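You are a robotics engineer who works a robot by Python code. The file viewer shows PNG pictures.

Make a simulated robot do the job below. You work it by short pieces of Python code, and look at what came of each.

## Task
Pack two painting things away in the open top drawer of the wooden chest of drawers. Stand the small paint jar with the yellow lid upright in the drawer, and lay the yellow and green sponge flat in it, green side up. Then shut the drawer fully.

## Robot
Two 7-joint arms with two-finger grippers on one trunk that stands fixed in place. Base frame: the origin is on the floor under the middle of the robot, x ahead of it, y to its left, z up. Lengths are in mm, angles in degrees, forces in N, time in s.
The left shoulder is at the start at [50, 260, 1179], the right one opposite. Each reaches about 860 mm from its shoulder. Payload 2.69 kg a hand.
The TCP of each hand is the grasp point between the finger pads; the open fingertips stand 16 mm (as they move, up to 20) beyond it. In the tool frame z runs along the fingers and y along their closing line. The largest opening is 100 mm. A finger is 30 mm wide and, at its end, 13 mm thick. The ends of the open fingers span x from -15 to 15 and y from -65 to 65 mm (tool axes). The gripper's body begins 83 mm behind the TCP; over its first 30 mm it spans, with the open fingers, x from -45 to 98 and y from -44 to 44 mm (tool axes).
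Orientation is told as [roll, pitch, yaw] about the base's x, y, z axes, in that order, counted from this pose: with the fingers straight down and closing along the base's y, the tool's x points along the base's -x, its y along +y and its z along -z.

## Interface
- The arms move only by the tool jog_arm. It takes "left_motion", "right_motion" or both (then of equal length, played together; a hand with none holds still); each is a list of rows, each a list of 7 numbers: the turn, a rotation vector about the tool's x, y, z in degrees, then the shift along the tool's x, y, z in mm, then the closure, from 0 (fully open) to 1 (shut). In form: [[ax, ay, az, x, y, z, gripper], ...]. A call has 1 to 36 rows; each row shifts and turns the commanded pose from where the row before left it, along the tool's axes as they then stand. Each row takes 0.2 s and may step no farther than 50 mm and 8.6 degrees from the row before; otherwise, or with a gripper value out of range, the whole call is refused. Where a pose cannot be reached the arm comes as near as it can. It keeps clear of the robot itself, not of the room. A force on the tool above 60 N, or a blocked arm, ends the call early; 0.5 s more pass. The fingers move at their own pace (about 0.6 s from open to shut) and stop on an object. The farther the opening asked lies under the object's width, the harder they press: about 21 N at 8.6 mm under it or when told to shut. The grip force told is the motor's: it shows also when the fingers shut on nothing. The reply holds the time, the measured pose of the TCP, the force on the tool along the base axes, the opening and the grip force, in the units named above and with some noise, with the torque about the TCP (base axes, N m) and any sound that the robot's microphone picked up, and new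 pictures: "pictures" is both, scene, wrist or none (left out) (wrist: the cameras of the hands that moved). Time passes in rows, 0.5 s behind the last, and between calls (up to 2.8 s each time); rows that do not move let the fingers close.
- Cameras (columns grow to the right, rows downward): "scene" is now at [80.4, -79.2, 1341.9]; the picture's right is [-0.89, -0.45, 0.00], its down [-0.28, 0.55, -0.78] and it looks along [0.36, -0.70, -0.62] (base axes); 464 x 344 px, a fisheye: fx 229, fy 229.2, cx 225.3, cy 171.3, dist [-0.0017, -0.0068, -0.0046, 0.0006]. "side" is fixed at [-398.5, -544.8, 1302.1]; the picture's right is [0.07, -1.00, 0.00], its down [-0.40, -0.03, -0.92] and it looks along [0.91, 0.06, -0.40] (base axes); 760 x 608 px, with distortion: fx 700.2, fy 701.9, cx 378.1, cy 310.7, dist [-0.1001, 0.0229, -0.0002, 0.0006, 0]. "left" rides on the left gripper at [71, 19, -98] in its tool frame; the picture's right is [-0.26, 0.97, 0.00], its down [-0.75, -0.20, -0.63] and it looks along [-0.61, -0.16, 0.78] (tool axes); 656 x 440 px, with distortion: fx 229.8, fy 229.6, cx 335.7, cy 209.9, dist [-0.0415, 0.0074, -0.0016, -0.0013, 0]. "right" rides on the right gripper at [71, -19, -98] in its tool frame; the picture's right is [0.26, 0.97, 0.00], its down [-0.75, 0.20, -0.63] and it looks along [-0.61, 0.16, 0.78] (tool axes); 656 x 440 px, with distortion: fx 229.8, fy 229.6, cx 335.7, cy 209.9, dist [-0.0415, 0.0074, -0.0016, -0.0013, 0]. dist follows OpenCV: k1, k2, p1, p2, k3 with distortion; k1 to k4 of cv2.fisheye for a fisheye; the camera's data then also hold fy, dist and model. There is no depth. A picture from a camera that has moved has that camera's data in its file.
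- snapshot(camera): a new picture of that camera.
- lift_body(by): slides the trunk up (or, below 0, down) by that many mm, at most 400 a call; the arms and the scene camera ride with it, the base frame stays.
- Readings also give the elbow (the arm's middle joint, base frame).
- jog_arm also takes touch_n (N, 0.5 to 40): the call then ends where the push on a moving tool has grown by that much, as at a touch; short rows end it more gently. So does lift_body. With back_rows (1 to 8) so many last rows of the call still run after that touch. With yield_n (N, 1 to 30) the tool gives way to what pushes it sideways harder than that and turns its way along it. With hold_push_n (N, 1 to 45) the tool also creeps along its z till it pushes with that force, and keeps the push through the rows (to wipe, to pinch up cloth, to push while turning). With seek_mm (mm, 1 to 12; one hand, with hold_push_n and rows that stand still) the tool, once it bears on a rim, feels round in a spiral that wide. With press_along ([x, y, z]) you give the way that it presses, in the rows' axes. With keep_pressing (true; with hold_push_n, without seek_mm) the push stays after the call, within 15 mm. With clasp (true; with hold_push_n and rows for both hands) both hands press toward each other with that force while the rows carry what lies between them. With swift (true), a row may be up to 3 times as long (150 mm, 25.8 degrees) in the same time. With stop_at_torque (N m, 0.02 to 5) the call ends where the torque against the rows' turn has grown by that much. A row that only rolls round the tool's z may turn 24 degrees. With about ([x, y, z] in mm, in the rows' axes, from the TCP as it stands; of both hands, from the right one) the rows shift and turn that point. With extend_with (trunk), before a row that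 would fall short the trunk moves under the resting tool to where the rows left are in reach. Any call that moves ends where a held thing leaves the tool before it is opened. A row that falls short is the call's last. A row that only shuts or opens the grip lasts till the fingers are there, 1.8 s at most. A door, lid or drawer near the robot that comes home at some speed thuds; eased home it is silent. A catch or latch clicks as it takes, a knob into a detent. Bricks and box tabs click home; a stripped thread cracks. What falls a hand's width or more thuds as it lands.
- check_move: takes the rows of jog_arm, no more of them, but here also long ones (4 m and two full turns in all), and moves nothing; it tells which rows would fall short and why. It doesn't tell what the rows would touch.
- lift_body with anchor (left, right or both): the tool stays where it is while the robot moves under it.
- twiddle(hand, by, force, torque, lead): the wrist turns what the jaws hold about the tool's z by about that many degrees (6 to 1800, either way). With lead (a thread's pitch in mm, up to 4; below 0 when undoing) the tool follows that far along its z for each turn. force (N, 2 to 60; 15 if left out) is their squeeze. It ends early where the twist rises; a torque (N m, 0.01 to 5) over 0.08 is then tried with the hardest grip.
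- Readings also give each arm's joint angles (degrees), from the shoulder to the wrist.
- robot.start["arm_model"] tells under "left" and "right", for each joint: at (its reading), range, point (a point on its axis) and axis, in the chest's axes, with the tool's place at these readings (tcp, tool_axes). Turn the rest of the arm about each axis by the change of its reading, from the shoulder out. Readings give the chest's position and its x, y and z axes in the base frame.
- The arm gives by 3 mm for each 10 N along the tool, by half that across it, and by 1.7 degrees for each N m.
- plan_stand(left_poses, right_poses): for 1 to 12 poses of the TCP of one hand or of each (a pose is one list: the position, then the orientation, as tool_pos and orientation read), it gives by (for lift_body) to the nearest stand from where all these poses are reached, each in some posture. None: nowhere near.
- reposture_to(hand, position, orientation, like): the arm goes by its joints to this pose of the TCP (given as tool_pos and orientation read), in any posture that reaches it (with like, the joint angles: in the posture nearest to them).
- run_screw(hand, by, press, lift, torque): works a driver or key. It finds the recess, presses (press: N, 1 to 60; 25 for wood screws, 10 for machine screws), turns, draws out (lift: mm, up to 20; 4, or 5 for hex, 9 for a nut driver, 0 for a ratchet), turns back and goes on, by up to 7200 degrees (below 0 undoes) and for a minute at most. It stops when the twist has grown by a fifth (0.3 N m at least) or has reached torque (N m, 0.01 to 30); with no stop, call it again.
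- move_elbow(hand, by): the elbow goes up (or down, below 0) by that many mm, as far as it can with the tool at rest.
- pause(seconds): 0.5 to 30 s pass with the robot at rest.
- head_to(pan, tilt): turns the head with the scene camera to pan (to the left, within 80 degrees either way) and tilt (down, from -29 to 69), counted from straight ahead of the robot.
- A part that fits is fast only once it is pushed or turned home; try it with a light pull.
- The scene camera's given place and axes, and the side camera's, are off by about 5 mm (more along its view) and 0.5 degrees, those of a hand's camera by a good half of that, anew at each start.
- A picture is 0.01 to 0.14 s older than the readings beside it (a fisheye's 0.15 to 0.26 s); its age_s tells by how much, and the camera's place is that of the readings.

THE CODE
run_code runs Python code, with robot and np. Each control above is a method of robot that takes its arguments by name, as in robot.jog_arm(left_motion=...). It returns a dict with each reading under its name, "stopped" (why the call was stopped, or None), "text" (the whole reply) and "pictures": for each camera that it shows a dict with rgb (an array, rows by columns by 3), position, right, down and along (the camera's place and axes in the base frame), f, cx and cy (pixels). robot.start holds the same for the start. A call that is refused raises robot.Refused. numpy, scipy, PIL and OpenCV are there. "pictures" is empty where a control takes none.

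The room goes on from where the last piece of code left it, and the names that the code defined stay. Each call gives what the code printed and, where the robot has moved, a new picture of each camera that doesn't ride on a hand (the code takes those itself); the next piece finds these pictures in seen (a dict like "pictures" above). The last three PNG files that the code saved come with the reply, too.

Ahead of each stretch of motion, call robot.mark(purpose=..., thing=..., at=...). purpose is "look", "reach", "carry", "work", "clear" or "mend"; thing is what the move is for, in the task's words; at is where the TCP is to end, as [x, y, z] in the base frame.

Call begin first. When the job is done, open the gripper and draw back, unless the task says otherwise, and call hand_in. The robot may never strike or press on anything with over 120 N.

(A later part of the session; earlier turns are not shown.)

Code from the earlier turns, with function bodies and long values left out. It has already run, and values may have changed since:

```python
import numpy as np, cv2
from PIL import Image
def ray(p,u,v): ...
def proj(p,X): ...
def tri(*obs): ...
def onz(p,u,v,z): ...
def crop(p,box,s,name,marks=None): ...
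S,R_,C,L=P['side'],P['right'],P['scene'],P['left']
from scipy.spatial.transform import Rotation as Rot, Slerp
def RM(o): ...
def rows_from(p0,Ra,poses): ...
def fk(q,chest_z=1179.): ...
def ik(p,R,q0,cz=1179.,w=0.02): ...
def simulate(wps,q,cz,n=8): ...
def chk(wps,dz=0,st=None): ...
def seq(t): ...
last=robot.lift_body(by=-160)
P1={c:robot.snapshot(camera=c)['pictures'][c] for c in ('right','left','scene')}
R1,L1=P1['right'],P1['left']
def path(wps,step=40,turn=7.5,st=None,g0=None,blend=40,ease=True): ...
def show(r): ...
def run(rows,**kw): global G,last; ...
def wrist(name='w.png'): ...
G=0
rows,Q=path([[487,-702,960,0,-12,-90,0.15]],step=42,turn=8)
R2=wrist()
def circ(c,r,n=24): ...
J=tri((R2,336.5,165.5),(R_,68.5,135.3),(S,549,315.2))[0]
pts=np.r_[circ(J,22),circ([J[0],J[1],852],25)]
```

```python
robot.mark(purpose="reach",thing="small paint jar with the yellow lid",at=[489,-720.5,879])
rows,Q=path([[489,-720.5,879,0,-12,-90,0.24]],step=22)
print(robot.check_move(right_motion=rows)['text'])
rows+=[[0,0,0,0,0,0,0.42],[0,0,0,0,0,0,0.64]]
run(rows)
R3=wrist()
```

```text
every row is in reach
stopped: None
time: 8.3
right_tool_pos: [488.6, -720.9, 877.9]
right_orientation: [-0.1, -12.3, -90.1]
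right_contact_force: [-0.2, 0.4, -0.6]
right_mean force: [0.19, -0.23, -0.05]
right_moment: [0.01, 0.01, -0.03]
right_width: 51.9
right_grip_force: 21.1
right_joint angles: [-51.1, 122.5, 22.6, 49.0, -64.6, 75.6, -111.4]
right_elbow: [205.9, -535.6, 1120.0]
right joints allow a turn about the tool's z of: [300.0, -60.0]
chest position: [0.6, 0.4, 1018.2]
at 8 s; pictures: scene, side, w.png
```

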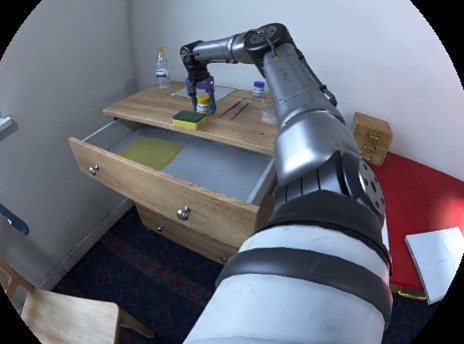

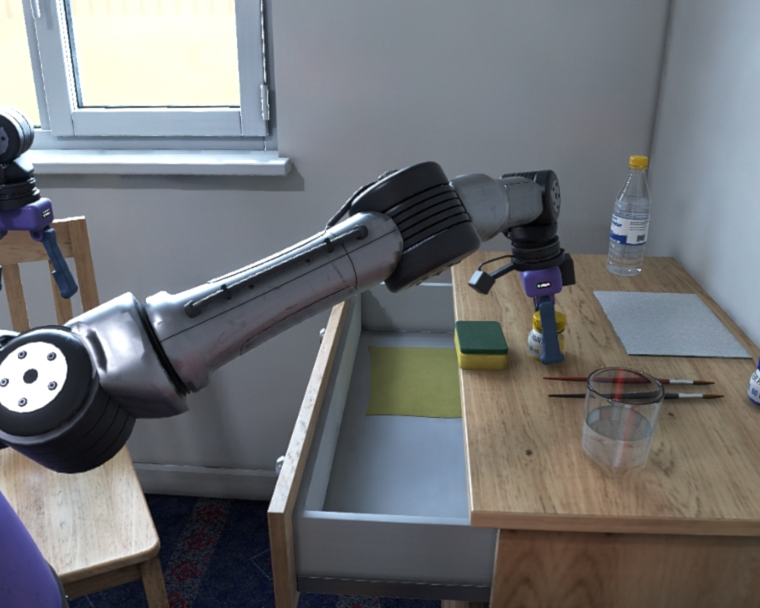

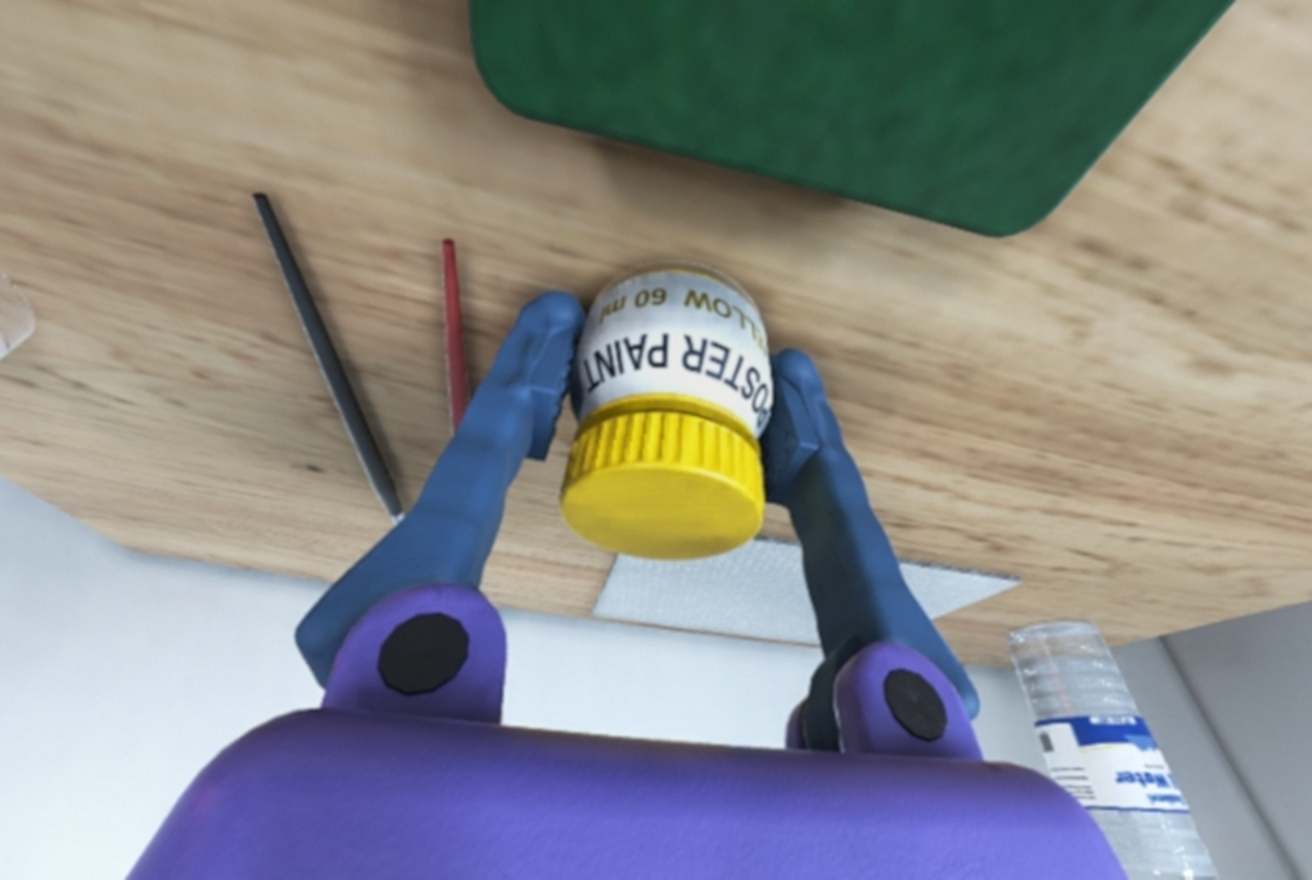

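```python
rows,Q=path([[489,-720,955,0,-12,-92,G],[410,-580,945,0,-12,-152,G],[350,-510,915,0,-12,-180,G],[350,-510,765,0,-12,-180,G]],step=36,turn=8,blend=36)
t=robot.check_move(right_motion=rows)['text'];print(len(rows),t);print(Q[:,[0,1,2,5]].round(0))
if t.startswith('every'):
    robot.mark(purpose="carry",thing="small paint jar with the yellow lid",at=[350,-510,724])
    run(rows)
    R4=wrist()
```

```text
19 every row is in reach
[[ 489. -721.  892.  -90.]
 [ 489. -720.  919.  -91.]
 [ 483. -710.  947.  -96.]
 [ 474. -693.  953. -104.]
 [ 464. -675.  952. -111.]
 [ 454. -658.  951. -119.]
 [ 444. -640.  949. -126.]
 [ 434. -622.  948. -134.]
 [ 424. -605.  947. -141.]
 [ 413. -587.  944. -149.]
 [ 399. -568.  939. -157.]
 [ 384. -550.  932. -164.]
 [ 368. -531.  923. -172.]
 [ 353. -514.  902. -179.]
 [ 350. -510.  869. -180.]
 [ 350. -510.  835. -180.]
 [ 350. -510.  801. -180.]
 [ 350. -510.  777. -180.]
 [ 350. -510.  765. -180.]]
stopped: None
time: 12.6
right_tool_pos: [350.3, -508.2, 766.8]
right_orientation: [0.0, -11.7, -179.9]
right_contact_force: [-0.1, 0.3, -0.2]
right_moment: [0.02, -0.07, -0.01]
right_width: 51.9
right_grip_force: 21.2
right_joint angles: [-23.9, 112.7, -2.0, 105.4, -71.5, 70.4, 14.2]
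right_elbow: [120.7, -563.2, 1124.4]
right joints allow a turn about the tool's z of: [180.0, -190.0]
chest position: [0.6, 0.4, 1017.7]
at 13 s; pictures: scene, side, w.png
```

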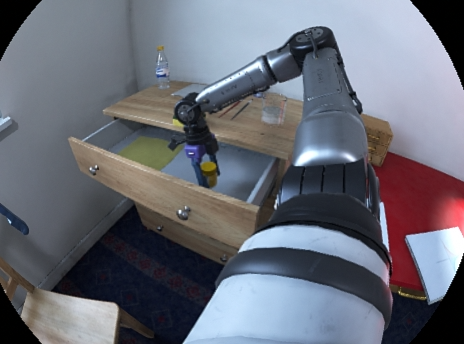

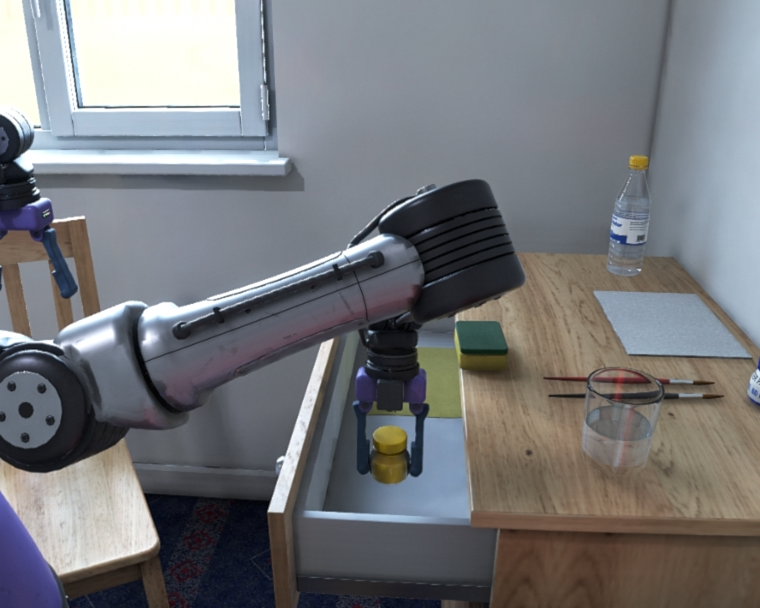

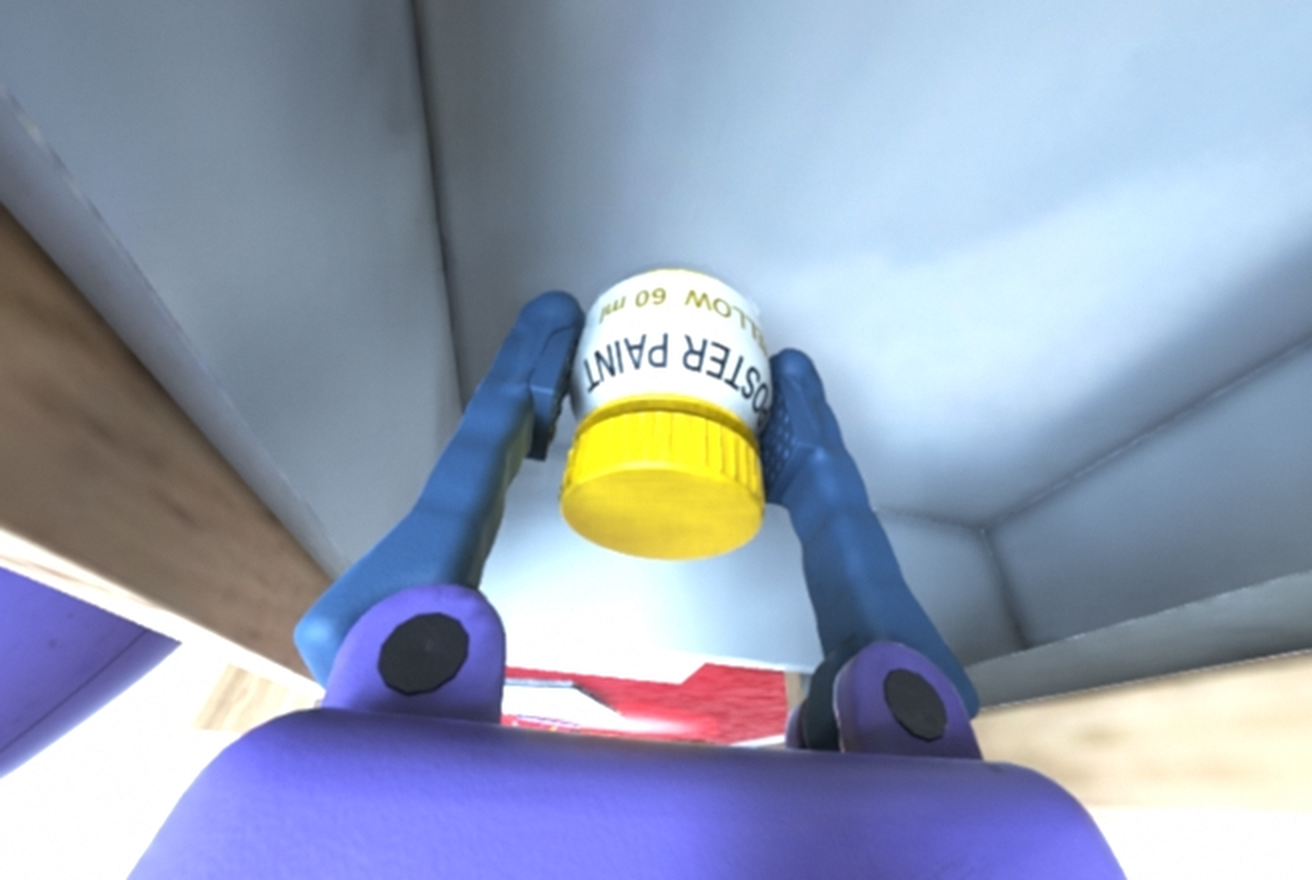

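```python
def lin(d,steps,g=None):
    v=RM(last['right_orientation']).T@np.array(d,float)
    return [[0,0,0,*map(float,v*s),G if g is None else g] for s in steps]
robot.mark(purpose="carry",thing="small paint jar with the yellow lid",at=[350,-510,724])
run(lin([0,0,-1],[5]*5+[2.5]*16),touch_n=2.5)
R5=wrist()
```

```text
stopped: stopped in row 16 (right hand): the force on the tool changed by as much as was asked; the commanded pose now lies on the row's line, as far along as the tool got
time: 16.2
right_tool_pos: [350.4, -512.0, 719.1]
right_orientation: [0.0, -11.7, -179.9]
right_contact_force: [0.7, 1.0, 0.4]
right_moment: [0.0, -0.03, 0.04]
right_width: 51.9
right_grip_force: 20.6
right_joint angles: [-35.3, 112.2, 2.3, 103.1, -73.6, 64.2, 14.4]
right_elbow: [138.9, -564.8, 1111.2]
right joints allow a turn about the tool's z of: [180.0, -190.0]
chest position: [0.6, 0.4, 1017.7]
stopped in row 16 (right hand): the force on the tool changed by as much as was asked; the commanded pose now lies on the row's line, as far along as the tool got
at 16 s; pictures: scene, side, w.png
```

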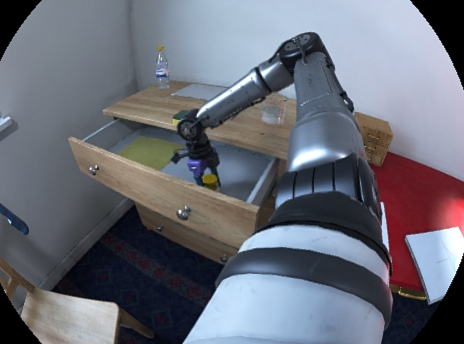

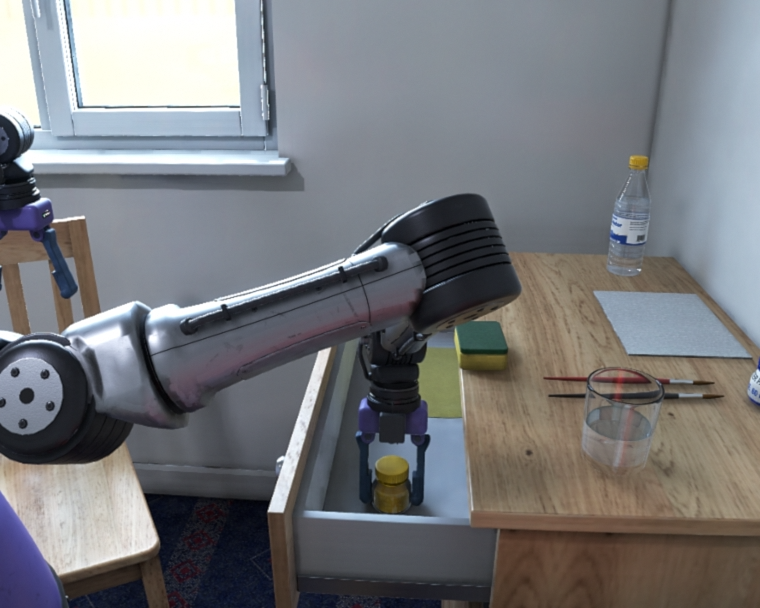

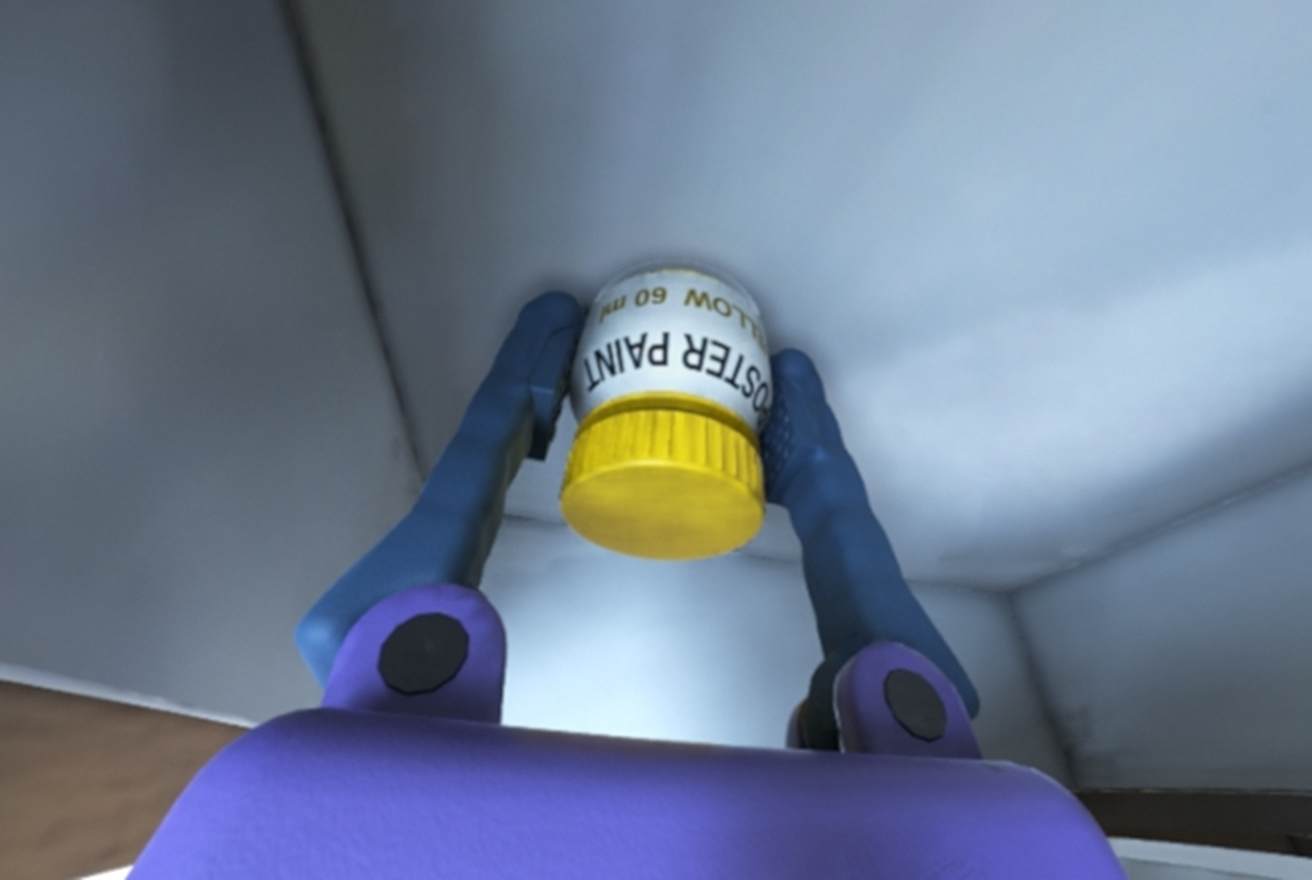

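```python
rows,Q=path([[358,-512,790,0,-12,-180,.18],[400,-514,945,0,-6,-180,.15],[489,-627.5,935,0,0,-178,.1]],step=42,turn=8,blend=45,g0=.18)
rows=[[0,0,0,0,0,0,.18]]+rows
t=robot.check_move(right_motion=rows)['text'];print(len(rows),t);print(Q[:,[0,1,2,4]].round(0))
if t.startswith('every'):
    robot.mark(purpose="clear",thing="small paint jar with the yellow lid",at=[350,-512,719])
    run(rows[:1])
    if last['right_width']>70:
        robot.mark(purpose="reach",thing="yellow and green sponge",at=[489,-627.5,935])
        run(rows[1:])
    R6=wrist()
```

```text
12 every row is in reach
[[ 352. -512.  735.  -12.]
 [ 356. -512.  766.  -12.]
 [ 363. -512.  804.  -11.]
 [ 372. -513.  842.  -10.]
 [ 382. -513.  880.   -9.]
 [ 394. -515.  917.   -7.]
 [ 415. -534.  941.   -5.]
 [ 440. -565.  941.   -3.]
 [ 464. -595.  938.   -2.]
 [ 481. -617.  936.   -1.]
 [ 489. -628.  935.    0.]]
stopped: None
time: 16.9
right_tool_pos: [350.6, -509.7, 720.7]
right_orientation: [0.0, -11.7, -179.9]
right_contact_force: [0.4, -0.3, 0.0]
right_mean force: [0.03, 0.17, -0.02]
right_moment: [0.0, -0.04, 0.0]
right_width: 81.6
right_grip_force: 0.0
right_joint angles: [-35.2, 112.2, 2.2, 103.3, -73.7, 64.2, 14.6]
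right_elbow: [138.9, -564.8, 1111.2]
right joints allow a turn about the tool's z of: [180.0, -190.0]
chest position: [0.6, 0.4, 1017.7]
stopped: None
time: 19.6
right_tool_pos: [489.4, -626.5, 936.0]
right_orientation: [-0.2, -0.1, -178.0]
right_contact_force: [0.4, 0.8, -0.2]
right_moment: [0.0, -0.04, 0.05]
right_width: 88.7
right_grip_force: 0.1
right_joint angles: [-38.4, 125.8, 17.6, 58.6, -52.8, 84.5, -17.9]
right_elbow: [188.3, -526.3, 1162.2]
right joints allow a turn about the tool's z of: [200.0, -160.0]
chest position: [0.5, 0.3, 1017.7]
at 20 s; pictures: scene, side, w.png
```

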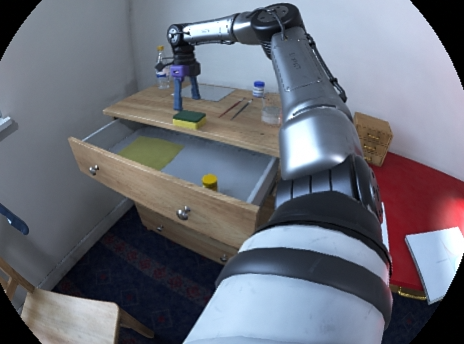

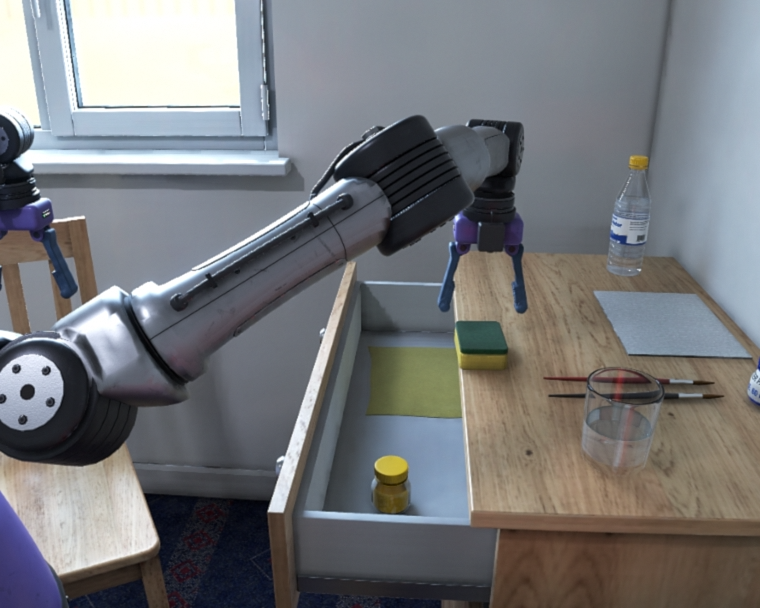

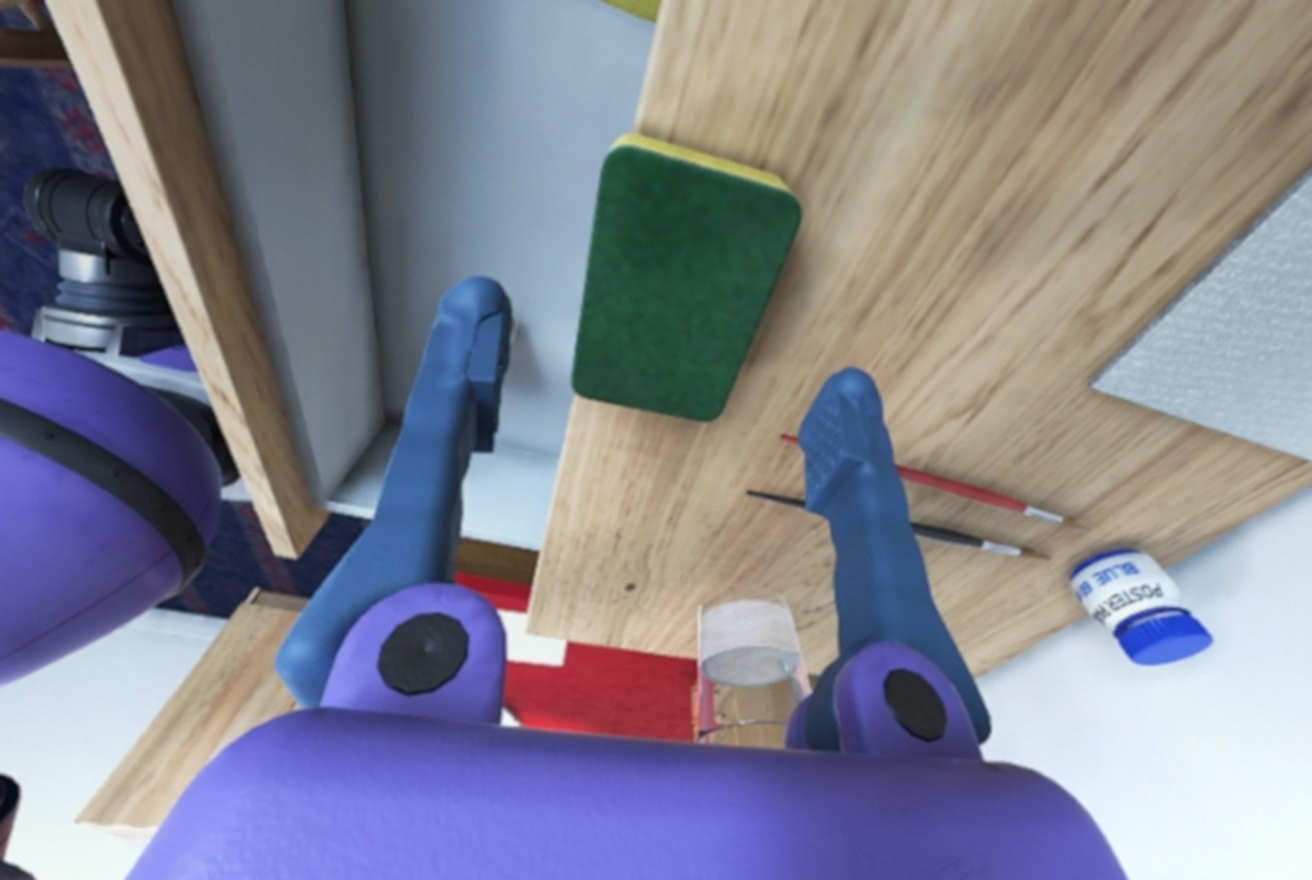

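```python
def green(p,z,roi=None):
    hsv=cv2.cvtColor(np.ascontiguousarray(p['rgb']),cv2.COLOR_RGB2HSV)
    m=((hsv[...,0]>55)&(hsv[...,0]<92)&(hsv[...,1]>70)&(hsv[...,2]>25)).astype(np.uint8)
    c=max(cv2.findContours(m,cv2.RETR_EXTERNAL,cv2.CHAIN_APPROX_NONE)[0],key=cv2.contourArea)[:,0]
    X=np.array([onz(p,u,v,z)[:2] for u,v in c],np.float32)
    return cv2.minAreaRect(X)
for z in (878,881,884): print(z,green(R6,z),green(R_,z))
print('red end',tri((R6,390,218),(R2,265.5,88),(R3,223.5,119.5)),'black',tri((R6,373,245.7),(R2,206.5,72),(R3,129.5,96.5)))
print('knot',tri((R6,315,293.5),(R1,0,0)) if 0 else '', 'top corner',tri((R6,263,316),(S,471,510.5)),'front corner',tri((R6,138.5,277.5),(S,267.5,512)),tri((R6,148.5,279.5),(S,283,512.5)))
print('cloth edge',onz(R6,303,0,692),onz(R6,328,10,692))
```

```text
878 ((488.5784606933594, -627.8896484375), (95.70608520507812, 65.5473861694336), 2.5087926387786865) ((486.2301940917969, -628.8551025390625), (93.163330078125, 65.3657455444336), 3.0286951065063477)
881 ((489.9208679199219, -627.5103759765625), (93.81678009033203, 64.33806610107422), 2.6027064323425293) ((484.4314880371094, -626.8117065429688), (92.1569595336914, 64.86465454101562), 3.0447707176208496)
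884 ((491.3269348144531, -627.0919189453125), (91.99594116210938, 62.985015869140625), 2.6025619506835938) ((482.6307373046875, -624.7117309570312), (91.35836791992188, 64.26739501953125), 3.0774595737457275)
red end (array([ 423.5, -707.6,  851.7]), [0.4, 0.4, 0.5]) black (array([ 378.2, -707. ,  852.4]), [0.5, 0.3, 0.7])
knot  top corner (array([ 153.6, -600. ,  849.5]), [0.0, 0.0]) front corner (array([ 166.4, -392.5,  825.8]), [0.4, 0.4]) (array([ 166.7, -408.4,  826.1]), [0.8, 0.8])
cloth edge [ 572.4 -563.1  692. ] [ 572.1 -592.4  692. ]
at 20 s; pictures: none, as the robot has not moved
```

```python
robot.mark(purpose="reach",thing="yellow and green sponge",at=[489,-627.5,873])
rows,Q=path([[489,-627,874,0,0,-177.4,0.15]],step=22)
rows+=[[0,0,0,0,0,0,0.3],[0,0,0,0,0,0,0.44]]
run(rows)
R7=wrist()
```

```text
stopped: None
time: 21.7
right_tool_pos: [491.1, -625.5, 874.2]
right_orientation: [0.3, -0.2, -177.5]
right_contact_force: [-0.3, 0.3, -0.3]
right_mean force: [-0.02, 0.06, 0.22]
right_moment: [0.0, -0.01, 0.02]
right_width: 57.4
right_grip_force: 3.1
right_joint angles: [-42.5, 123.5, 16.5, 63.1, -53.9, 76.3, -16.5]
right_elbow: [188.7, -531.1, 1141.7]
right joints allow a turn about the tool's z of: [210.0, -160.0]
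chest position: [0.6, 0.4, 1017.7]
at 22 s; pictures: scene, side, w.png
```

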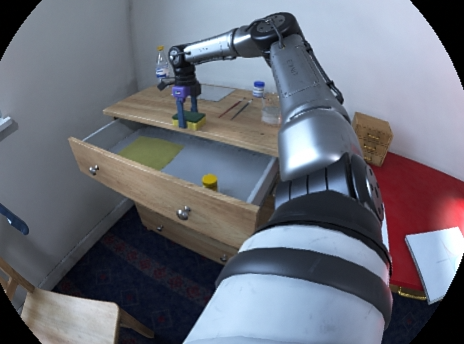

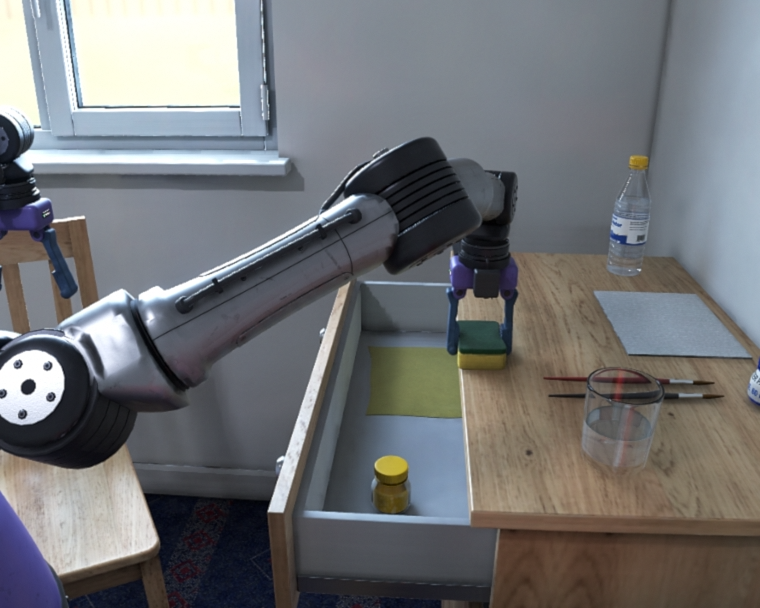

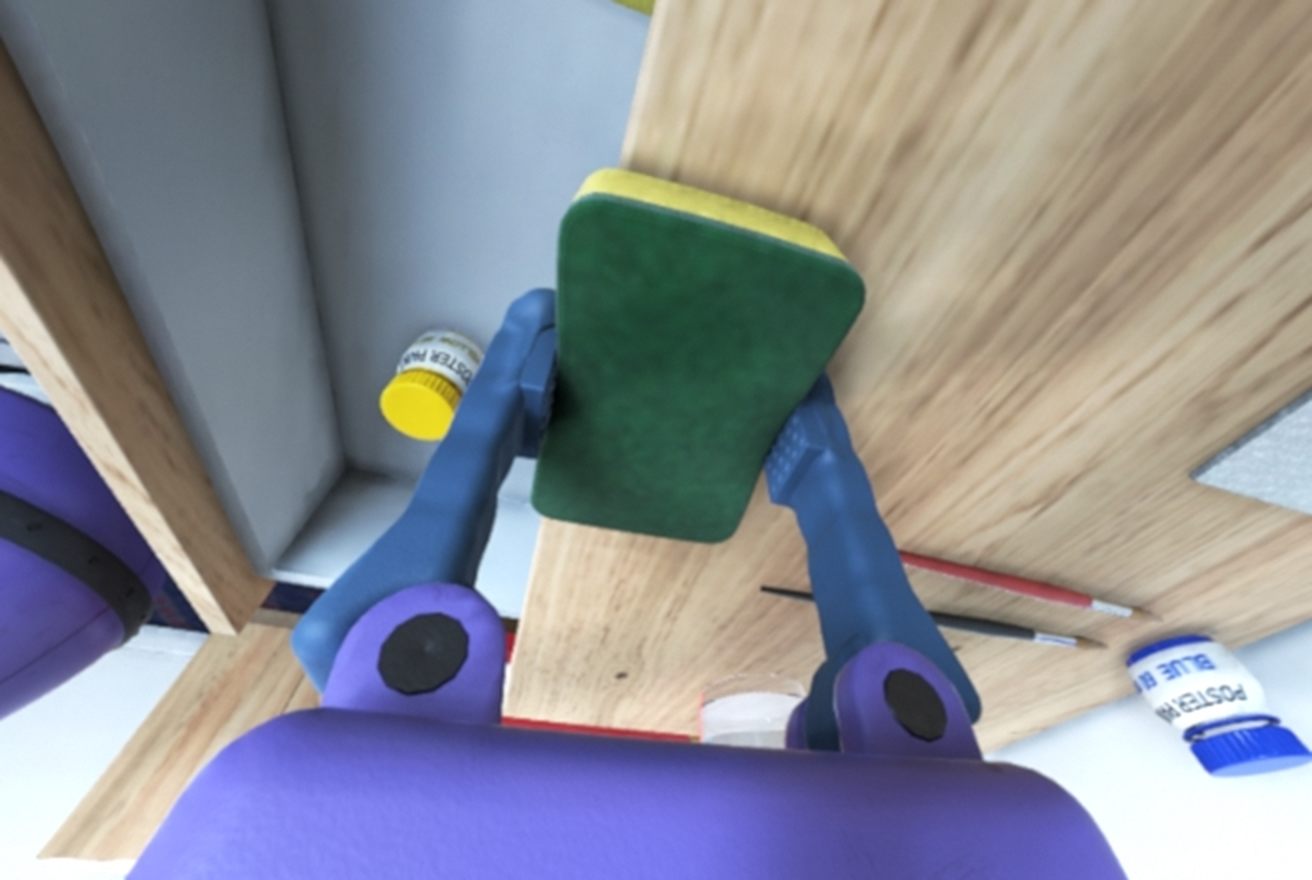

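```python
G=0.48
rows,Q=path([[490,-624,915,0,0,-177.5,G],[472,-511,915,0,0,-180,G],[472,-511,732,0,0,-180,G]],step=34,blend=40)
t=robot.check_move(right_motion=rows+[[0,0,0,0,0,20,G]])['text'];print(len(rows),t);print(Q[:,[0,1,2,5]].round(0))
if t.startswith('every'):
    robot.mark(purpose="carry",thing="yellow and green sponge",at=[472,-511,716])
    run(rows)
    if last['stopped'] is None:
        d=last['right_tool_pos'][2]-715
        run(lin([0,0,-1],[d/6]*6),touch_n=2)
    R8=wrist()
```

```text
11 every row is in reach
[[ 491. -625.  888. -178.]
 [ 488. -614.  910. -178.]
 [ 483. -581.  915. -178.]
 [ 478. -548.  915. -179.]
 [ 473. -518.  902. -180.]
 [ 472. -511.  869. -180.]
 [ 472. -511.  835. -180.]
 [ 472. -511.  801. -180.]
 [ 472. -511.  768. -180.]
 [ 472. -511.  744. -180.]
 [ 472. -511.  732. -180.]]
stopped: None
time: 24.4
right_tool_pos: [468.9, -511.3, 730.5]
right_orientation: [0.1, 0.2, -179.5]
right_contact_force: [0.2, -0.1, -0.3]
right_moment: [-0.02, 0.01, -0.04]
right_width: 53.3
right_grip_force: 3.9
right_joint angles: [-50.9, 124.3, 14.3, 87.9, -61.6, 52.3, 7.6]
right_elbow: [210.6, -529.7, 1123.1]
right joints allow a turn about the tool's z of: [190.0, -180.0]
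chest position: [0.2, 0.3, 1017.5]
stopped: None
time: 25.9
right_tool_pos: [469.6, -511.5, 714.8]
right_orientation: [0.0, 0.2, -179.5]
right_contact_force: [0.1, -0.6, -1.6]
right_moment: [0.05, -0.03, 0.0]
right_width: 53.3
right_grip_force: 3.5
right_joint angles: [-53.7, 124.7, 14.9, 87.2, -61.5, 50.3, 7.5]
right_elbow: [215.6, -530.1, 1115.8]
right joints allow a turn about the tool's z of: [190.0, -180.0]
chest position: [0.3, 0.2, 1017.4]
at 26 s; pictures: scene, side, w.png
```

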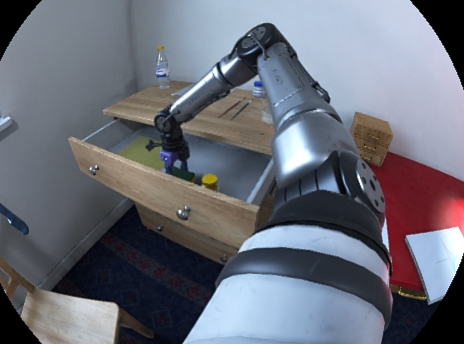

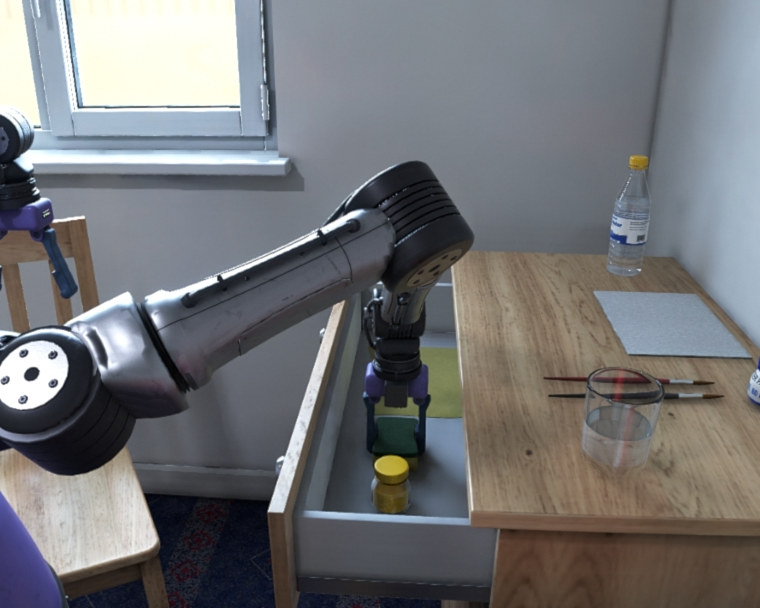

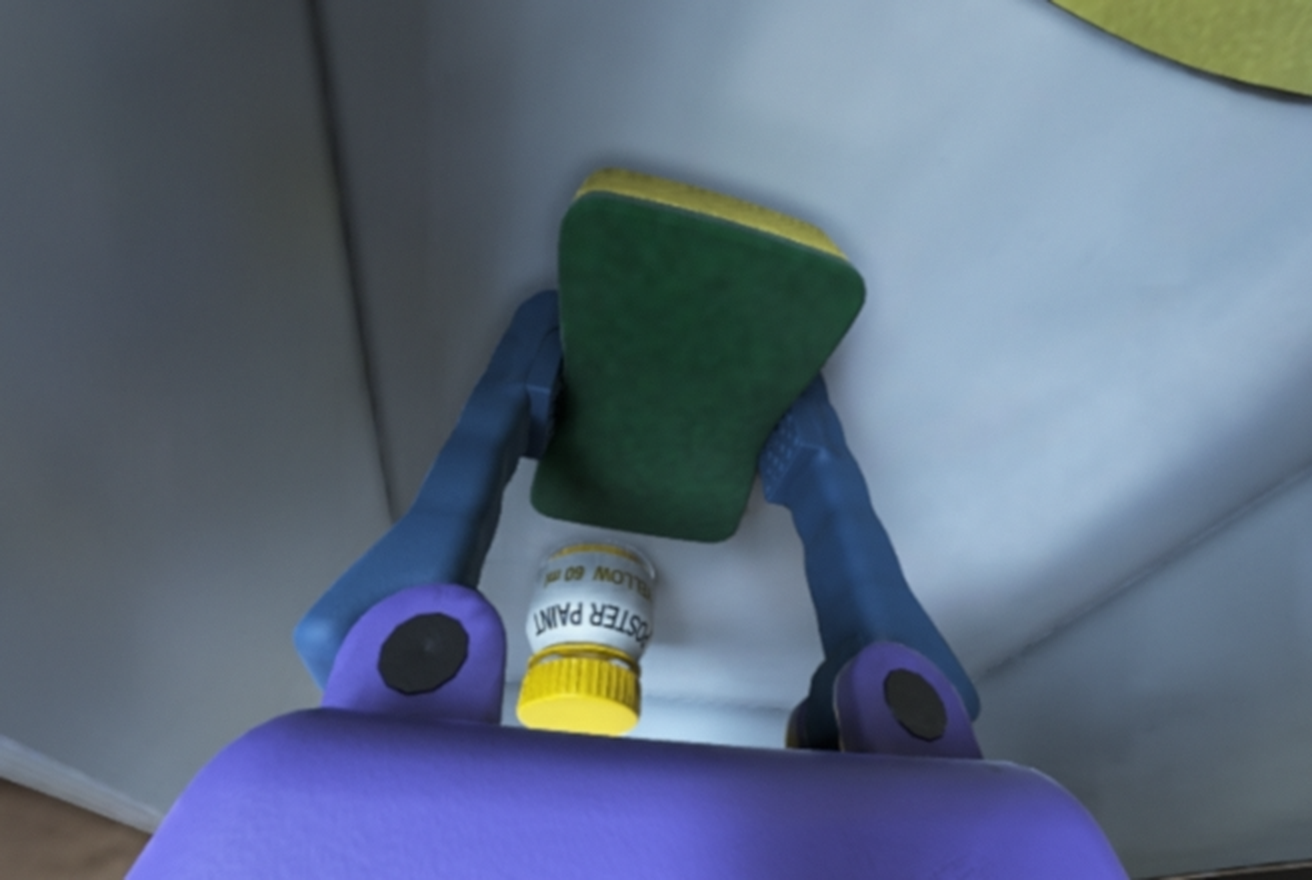

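```python
for x,roll,z in ((470,50,768),(440,50,768),(470,45,768),(420,48,768)):
    rows,Q=path([[470,-511,790,0,0,-180,.16],[470,-500,890,10,0,-180,.4],[x,-335,890,roll-6,0,-180,1],[x,-345,z,roll,0,-180,1]],step=40,turn=8,blend=45,g0=.16)
    v=RM([roll,0,-180]).T@[0,-25,0]
    print(x,roll,len(rows),robot.check_move(right_motion=rows+[[0,0,0,*v,1]]*10)['text'])
print(Q[:,[0,1,2,3,6]].round(1))
# carcass front and lower drawer
print('carcass front top',[onz(S,497.5,529,z) for z in (826,830)])
print('lower knob',tri((L1,124,91.5),(L,158,80.5),(C,164.5,244)), 'top knob',tri((L1,60,105),(L,138,82),(C,189.5,247.5)))
```

```text
470 50 13 right hand would fall short: row 11, 12, 13 (row 11: joint 1, 2 at its end (1 is at the shoulder); short by 20.0 mm and 1.0 degrees; another posture of the arm reaches the last pose; with extend_with the robot looks for a place from which the rows are in reach)
440 50 13 right hand would fall short: row 12, 13 (row 12: joint 1, 2 at its end (1 is at the shoulder); short by 26.0 mm and 1.0 degrees; another posture of the arm reaches the last pose; with extend_with the robot looks for a place from which the rows are in reach)
470 45 13 right hand would fall short: row 12, 13 (row 12: joint 1, 2 at its end (1 is at the shoulder); short by 20.0 mm and 1.0 degrees; another posture of the arm reaches the last pose; with extend_with the robot looks for a place from which the rows are in reach)
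420 48 13 right hand would fall short: row 12, 13 (row 12: joint 1, 2 at its end (1 is at the shoulder); short by 4.0 mm and 0.0 degrees; another posture of the arm reaches the last pose; with extend_with the robot looks for a place from which the rows are in reach)
[[ 4.697e+02 -5.114e+02  7.303e+02  0.000e+00  2.000e-01]
 [ 4.698e+02 -5.111e+02  7.614e+02  1.000e-01  2.000e-01]
 [ 4.700e+02 -5.093e+02  8.002e+02  1.600e+00  2.000e-01]
 [ 4.700e+02 -5.056e+02  8.389e+02  4.900e+00  3.000e-01]
 [ 4.676e+02 -4.938e+02  8.751e+02  1.000e+01  4.000e-01]
 [ 4.580e+02 -4.606e+02  8.898e+02  1.760e+01  5.000e-01]
 [ 4.468e+02 -4.234e+02  8.900e+02  2.490e+01  7.000e-01]
 [ 4.355e+02 -3.862e+02  8.900e+02  3.210e+01  8.000e-01]
 [ 4.245e+02 -3.506e+02  8.823e+02  3.950e+01  9.000e-01]
 [ 4.200e+02 -3.386e+02  8.474e+02  4.410e+01  1.000e+00]
 [ 4.200e+02 -3.417e+02  8.087e+02  4.600e+01  1.000e+00]
 [ 4.200e+02 -3.439e+02  7.816e+02  4.730e+01  1.000e+00]
 [ 4.200e+02 -3.450e+02  7.680e+02  4.800e+01  1.000e+00]]
carcass front top [array([ 155.2, -628. ,  826. ]), array([ 150.6, -627.3,  830. ])]
lower knob (array([ 373. , -287.2,  775.3]), [45.6, 14.0, 43.0]) top knob (array([ 352.7, -369.8,  731.9]), [2.0, 2.9, 4.9])
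at 26 s; pictures: scene, side
```

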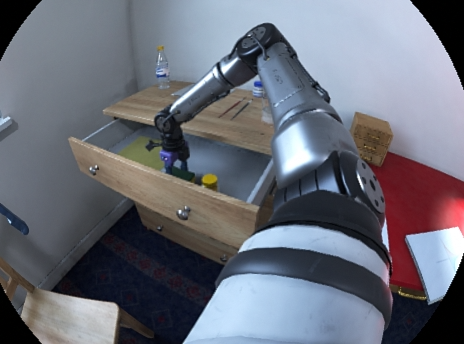

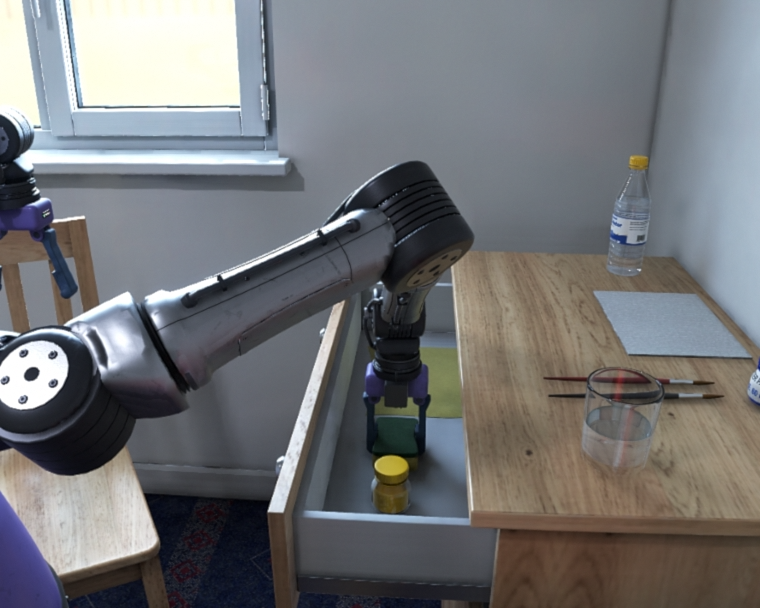

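```python
np.set_printoptions(suppress=True)
for x,roll,yaw,z in ((470,45,-160,772),(470,48,-155,772),(450,45,-165,772),(450,48,-160,772)):
    rows,Q=path([[470,-511,790,0,0,-180,.16],[470,-502,895,8,0,-178,.4],[x,-342,890,roll-6,0,yaw-3,1],[x,-352,z,roll,0,yaw,1]],step=40,turn=8,blend=45,g0=.16)
    M=RM([roll,0,yaw]);v=M.T@[0,-25,0]
    print(x,roll,yaw,len(rows),robot.check_move(right_motion=rows+[[0,0,0,*v,1]]*10)['text'])
    for nm,ps in (('tip',[[a*13,b*8,17] for a in(-1,1) for b in(-1,1)]),('knuckle',[[a*12,b*50,-62] for a in(-1,1) for b in(-1,1)]),('body',[[a,b*44,-83] for a in(-45,98) for b in(-1,1)]),('box',[[-70,b*20,-95] for b in(-1,1)])):
        X=np.array(ps)@M.T;print('   ',nm,X[X[:,1].argmin()].round(0))
```

```text
470 45 -160 13 every row is in reach
    tip [ -6. -21.  -6.]
    knuckle [-14.   4.  79.]
    body [-52.  11.  90.]
    box [-84.  26.  81.]
470 48 -155 14 every row is in reach
    tip [ -4. -22.  -5.]
    knuckle [-16.   6.  79.]
    body [-54.  10.  88.]
    box [-88.  22.  78.]
450 45 -165 13 every row is in reach
    tip [ -8. -20.  -6.]
    knuckle [-14.   5.  79.]
    body [-51.  15.  90.]
    box [-81.  33.  81.]
450 48 -160 13 every row is in reach
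    tip [ -6. -21.  -5.]
    knuckle [-16.   8.  79.]
    body [-53.  15.  88.]
    box [-85.  30.  78.]
at 26 s; pictures: scene, side
```

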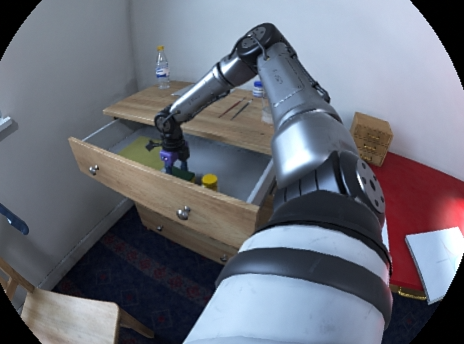

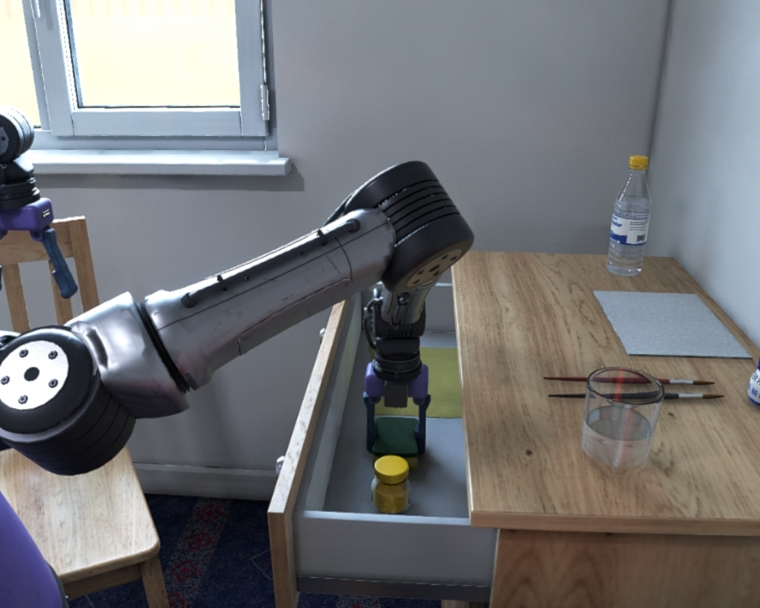

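```python
x,roll,yaw,z=455,48,-159,769
rows,Q=path([[470,-511,790,0,0,-180,.16],[470,-502,895,8,0,-178,.45],[x,-340,890,roll-6,0,yaw-3,.97],[x,-352,z,roll,0,yaw,1]],step=40,turn=8,blend=45,g0=.16)
t=robot.check_move(right_motion=rows)['text'];print(t)
if t.startswith('every'):
    robot.mark(purpose="clear",thing="yellow and green sponge",at=[470,-511,715])
    run([[0,0,0,0,0,0,.16]])
    if last['right_width']>75:
        robot.mark(purpose="reach",thing="top drawer",at=[x,-352,z])
        run(rows)
    R9=wrist()
```

```text
every row is in reach
stopped: None
time: 26.7
right_tool_pos: [469.7, -511.5, 714.9]
right_orientation: [0.0, 0.2, -179.5]
right_contact_force: [0.2, 0.0, -0.3]
right_mean force: [0.24, 0.19, 0.12]
right_moment: [0.02, 0.01, -0.03]
right_width: 84.2
right_grip_force: 0.2
right_joint angles: [-53.7, 124.7, 14.9, 87.1, -61.5, 50.3, 7.5]
right_elbow: [216.4, -527.0, 1115.8]
right joints allow a turn about the tool's z of: [190.0, -180.0]
chest position: [0.2, 0.2, 1017.4]
stopped: None
time: 29.9
right_tool_pos: [457.4, -350.5, 768.1]
right_orientation: [48.2, 0.0, -159.4]
right_contact_force: [-0.4, 0.1, 0.1]
right_moment: [0.02, 0.03, 0.01]
right_width: 0.0
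right_grip_force: 19.8
right_joint angles: [-66.2, 146.7, 38.5, 116.6, -113.9, 89.4, 62.9]
right_elbow: [314.8, -433.7, 1117.4]
right joints allow a turn about the tool's z of: [110.0, -230.0]
chest position: [-1.5, 0.4, 1018.7]
at 30 s; pictures: scene, side, w.png
```

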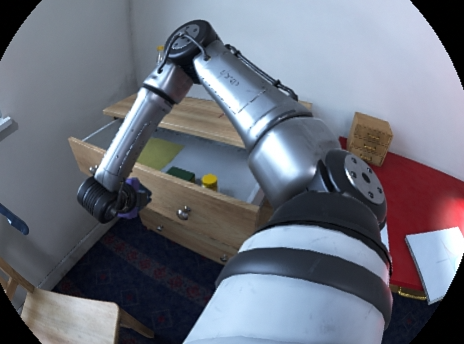

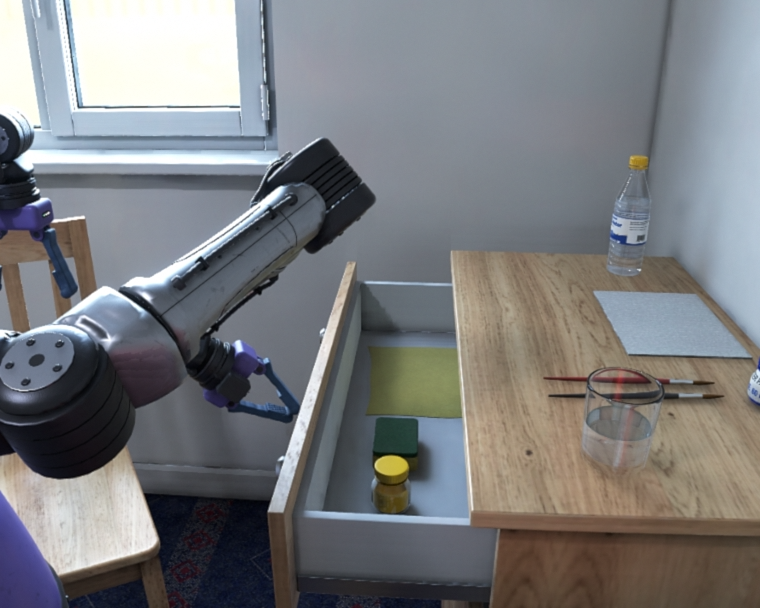

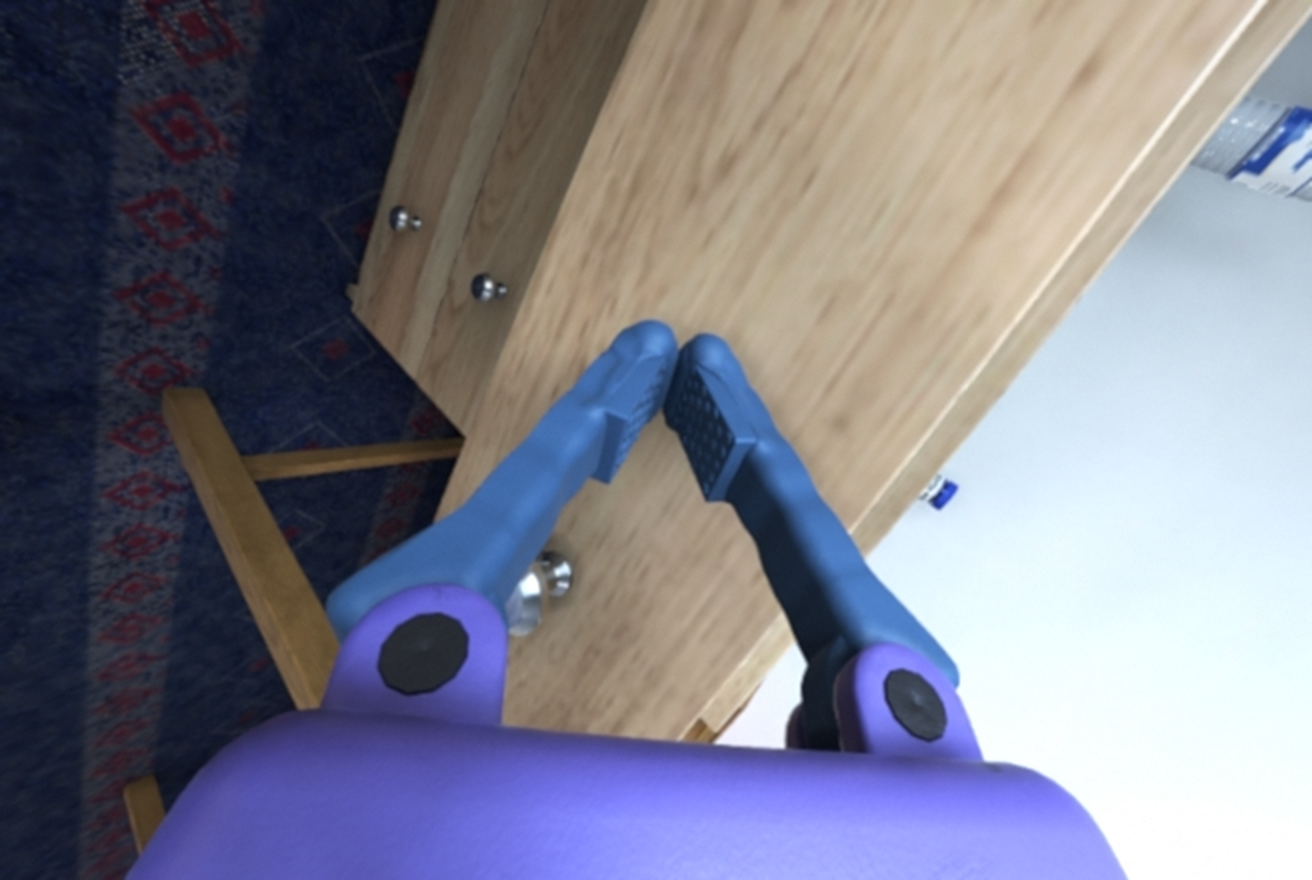

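```python
steps=[6,7,7,7,9,12]+[14]*10+[12,9,6]
print(sum(steps))
robot.mark(purpose="work",thing="top drawer",at=[457,-590,768])
run(lin([0,-1,0],steps))
R10=wrist()
```

```text
215
stopped: None
time: 34.1
right_tool_pos: [456.2, -563.0, 768.2]
right_orientation: [47.8, 0.2, -159.1]
right_contact_force: [-2.3, 12.4, -0.6]
right_moment: [-0.02, 0.03, -0.07]
right_width: 0.0
right_grip_force: 20.2
right_joint angles: [-50.1, 118.6, 17.3, 110.5, -132.0, 73.0, 38.6]
right_elbow: [187.2, -545.9, 1107.5]
right joints allow a turn about the tool's z of: [140.0, -230.0]
chest position: [-0.7, 0.6, 1018.0]
at 34 s; pictures: scene, side, w.png
```

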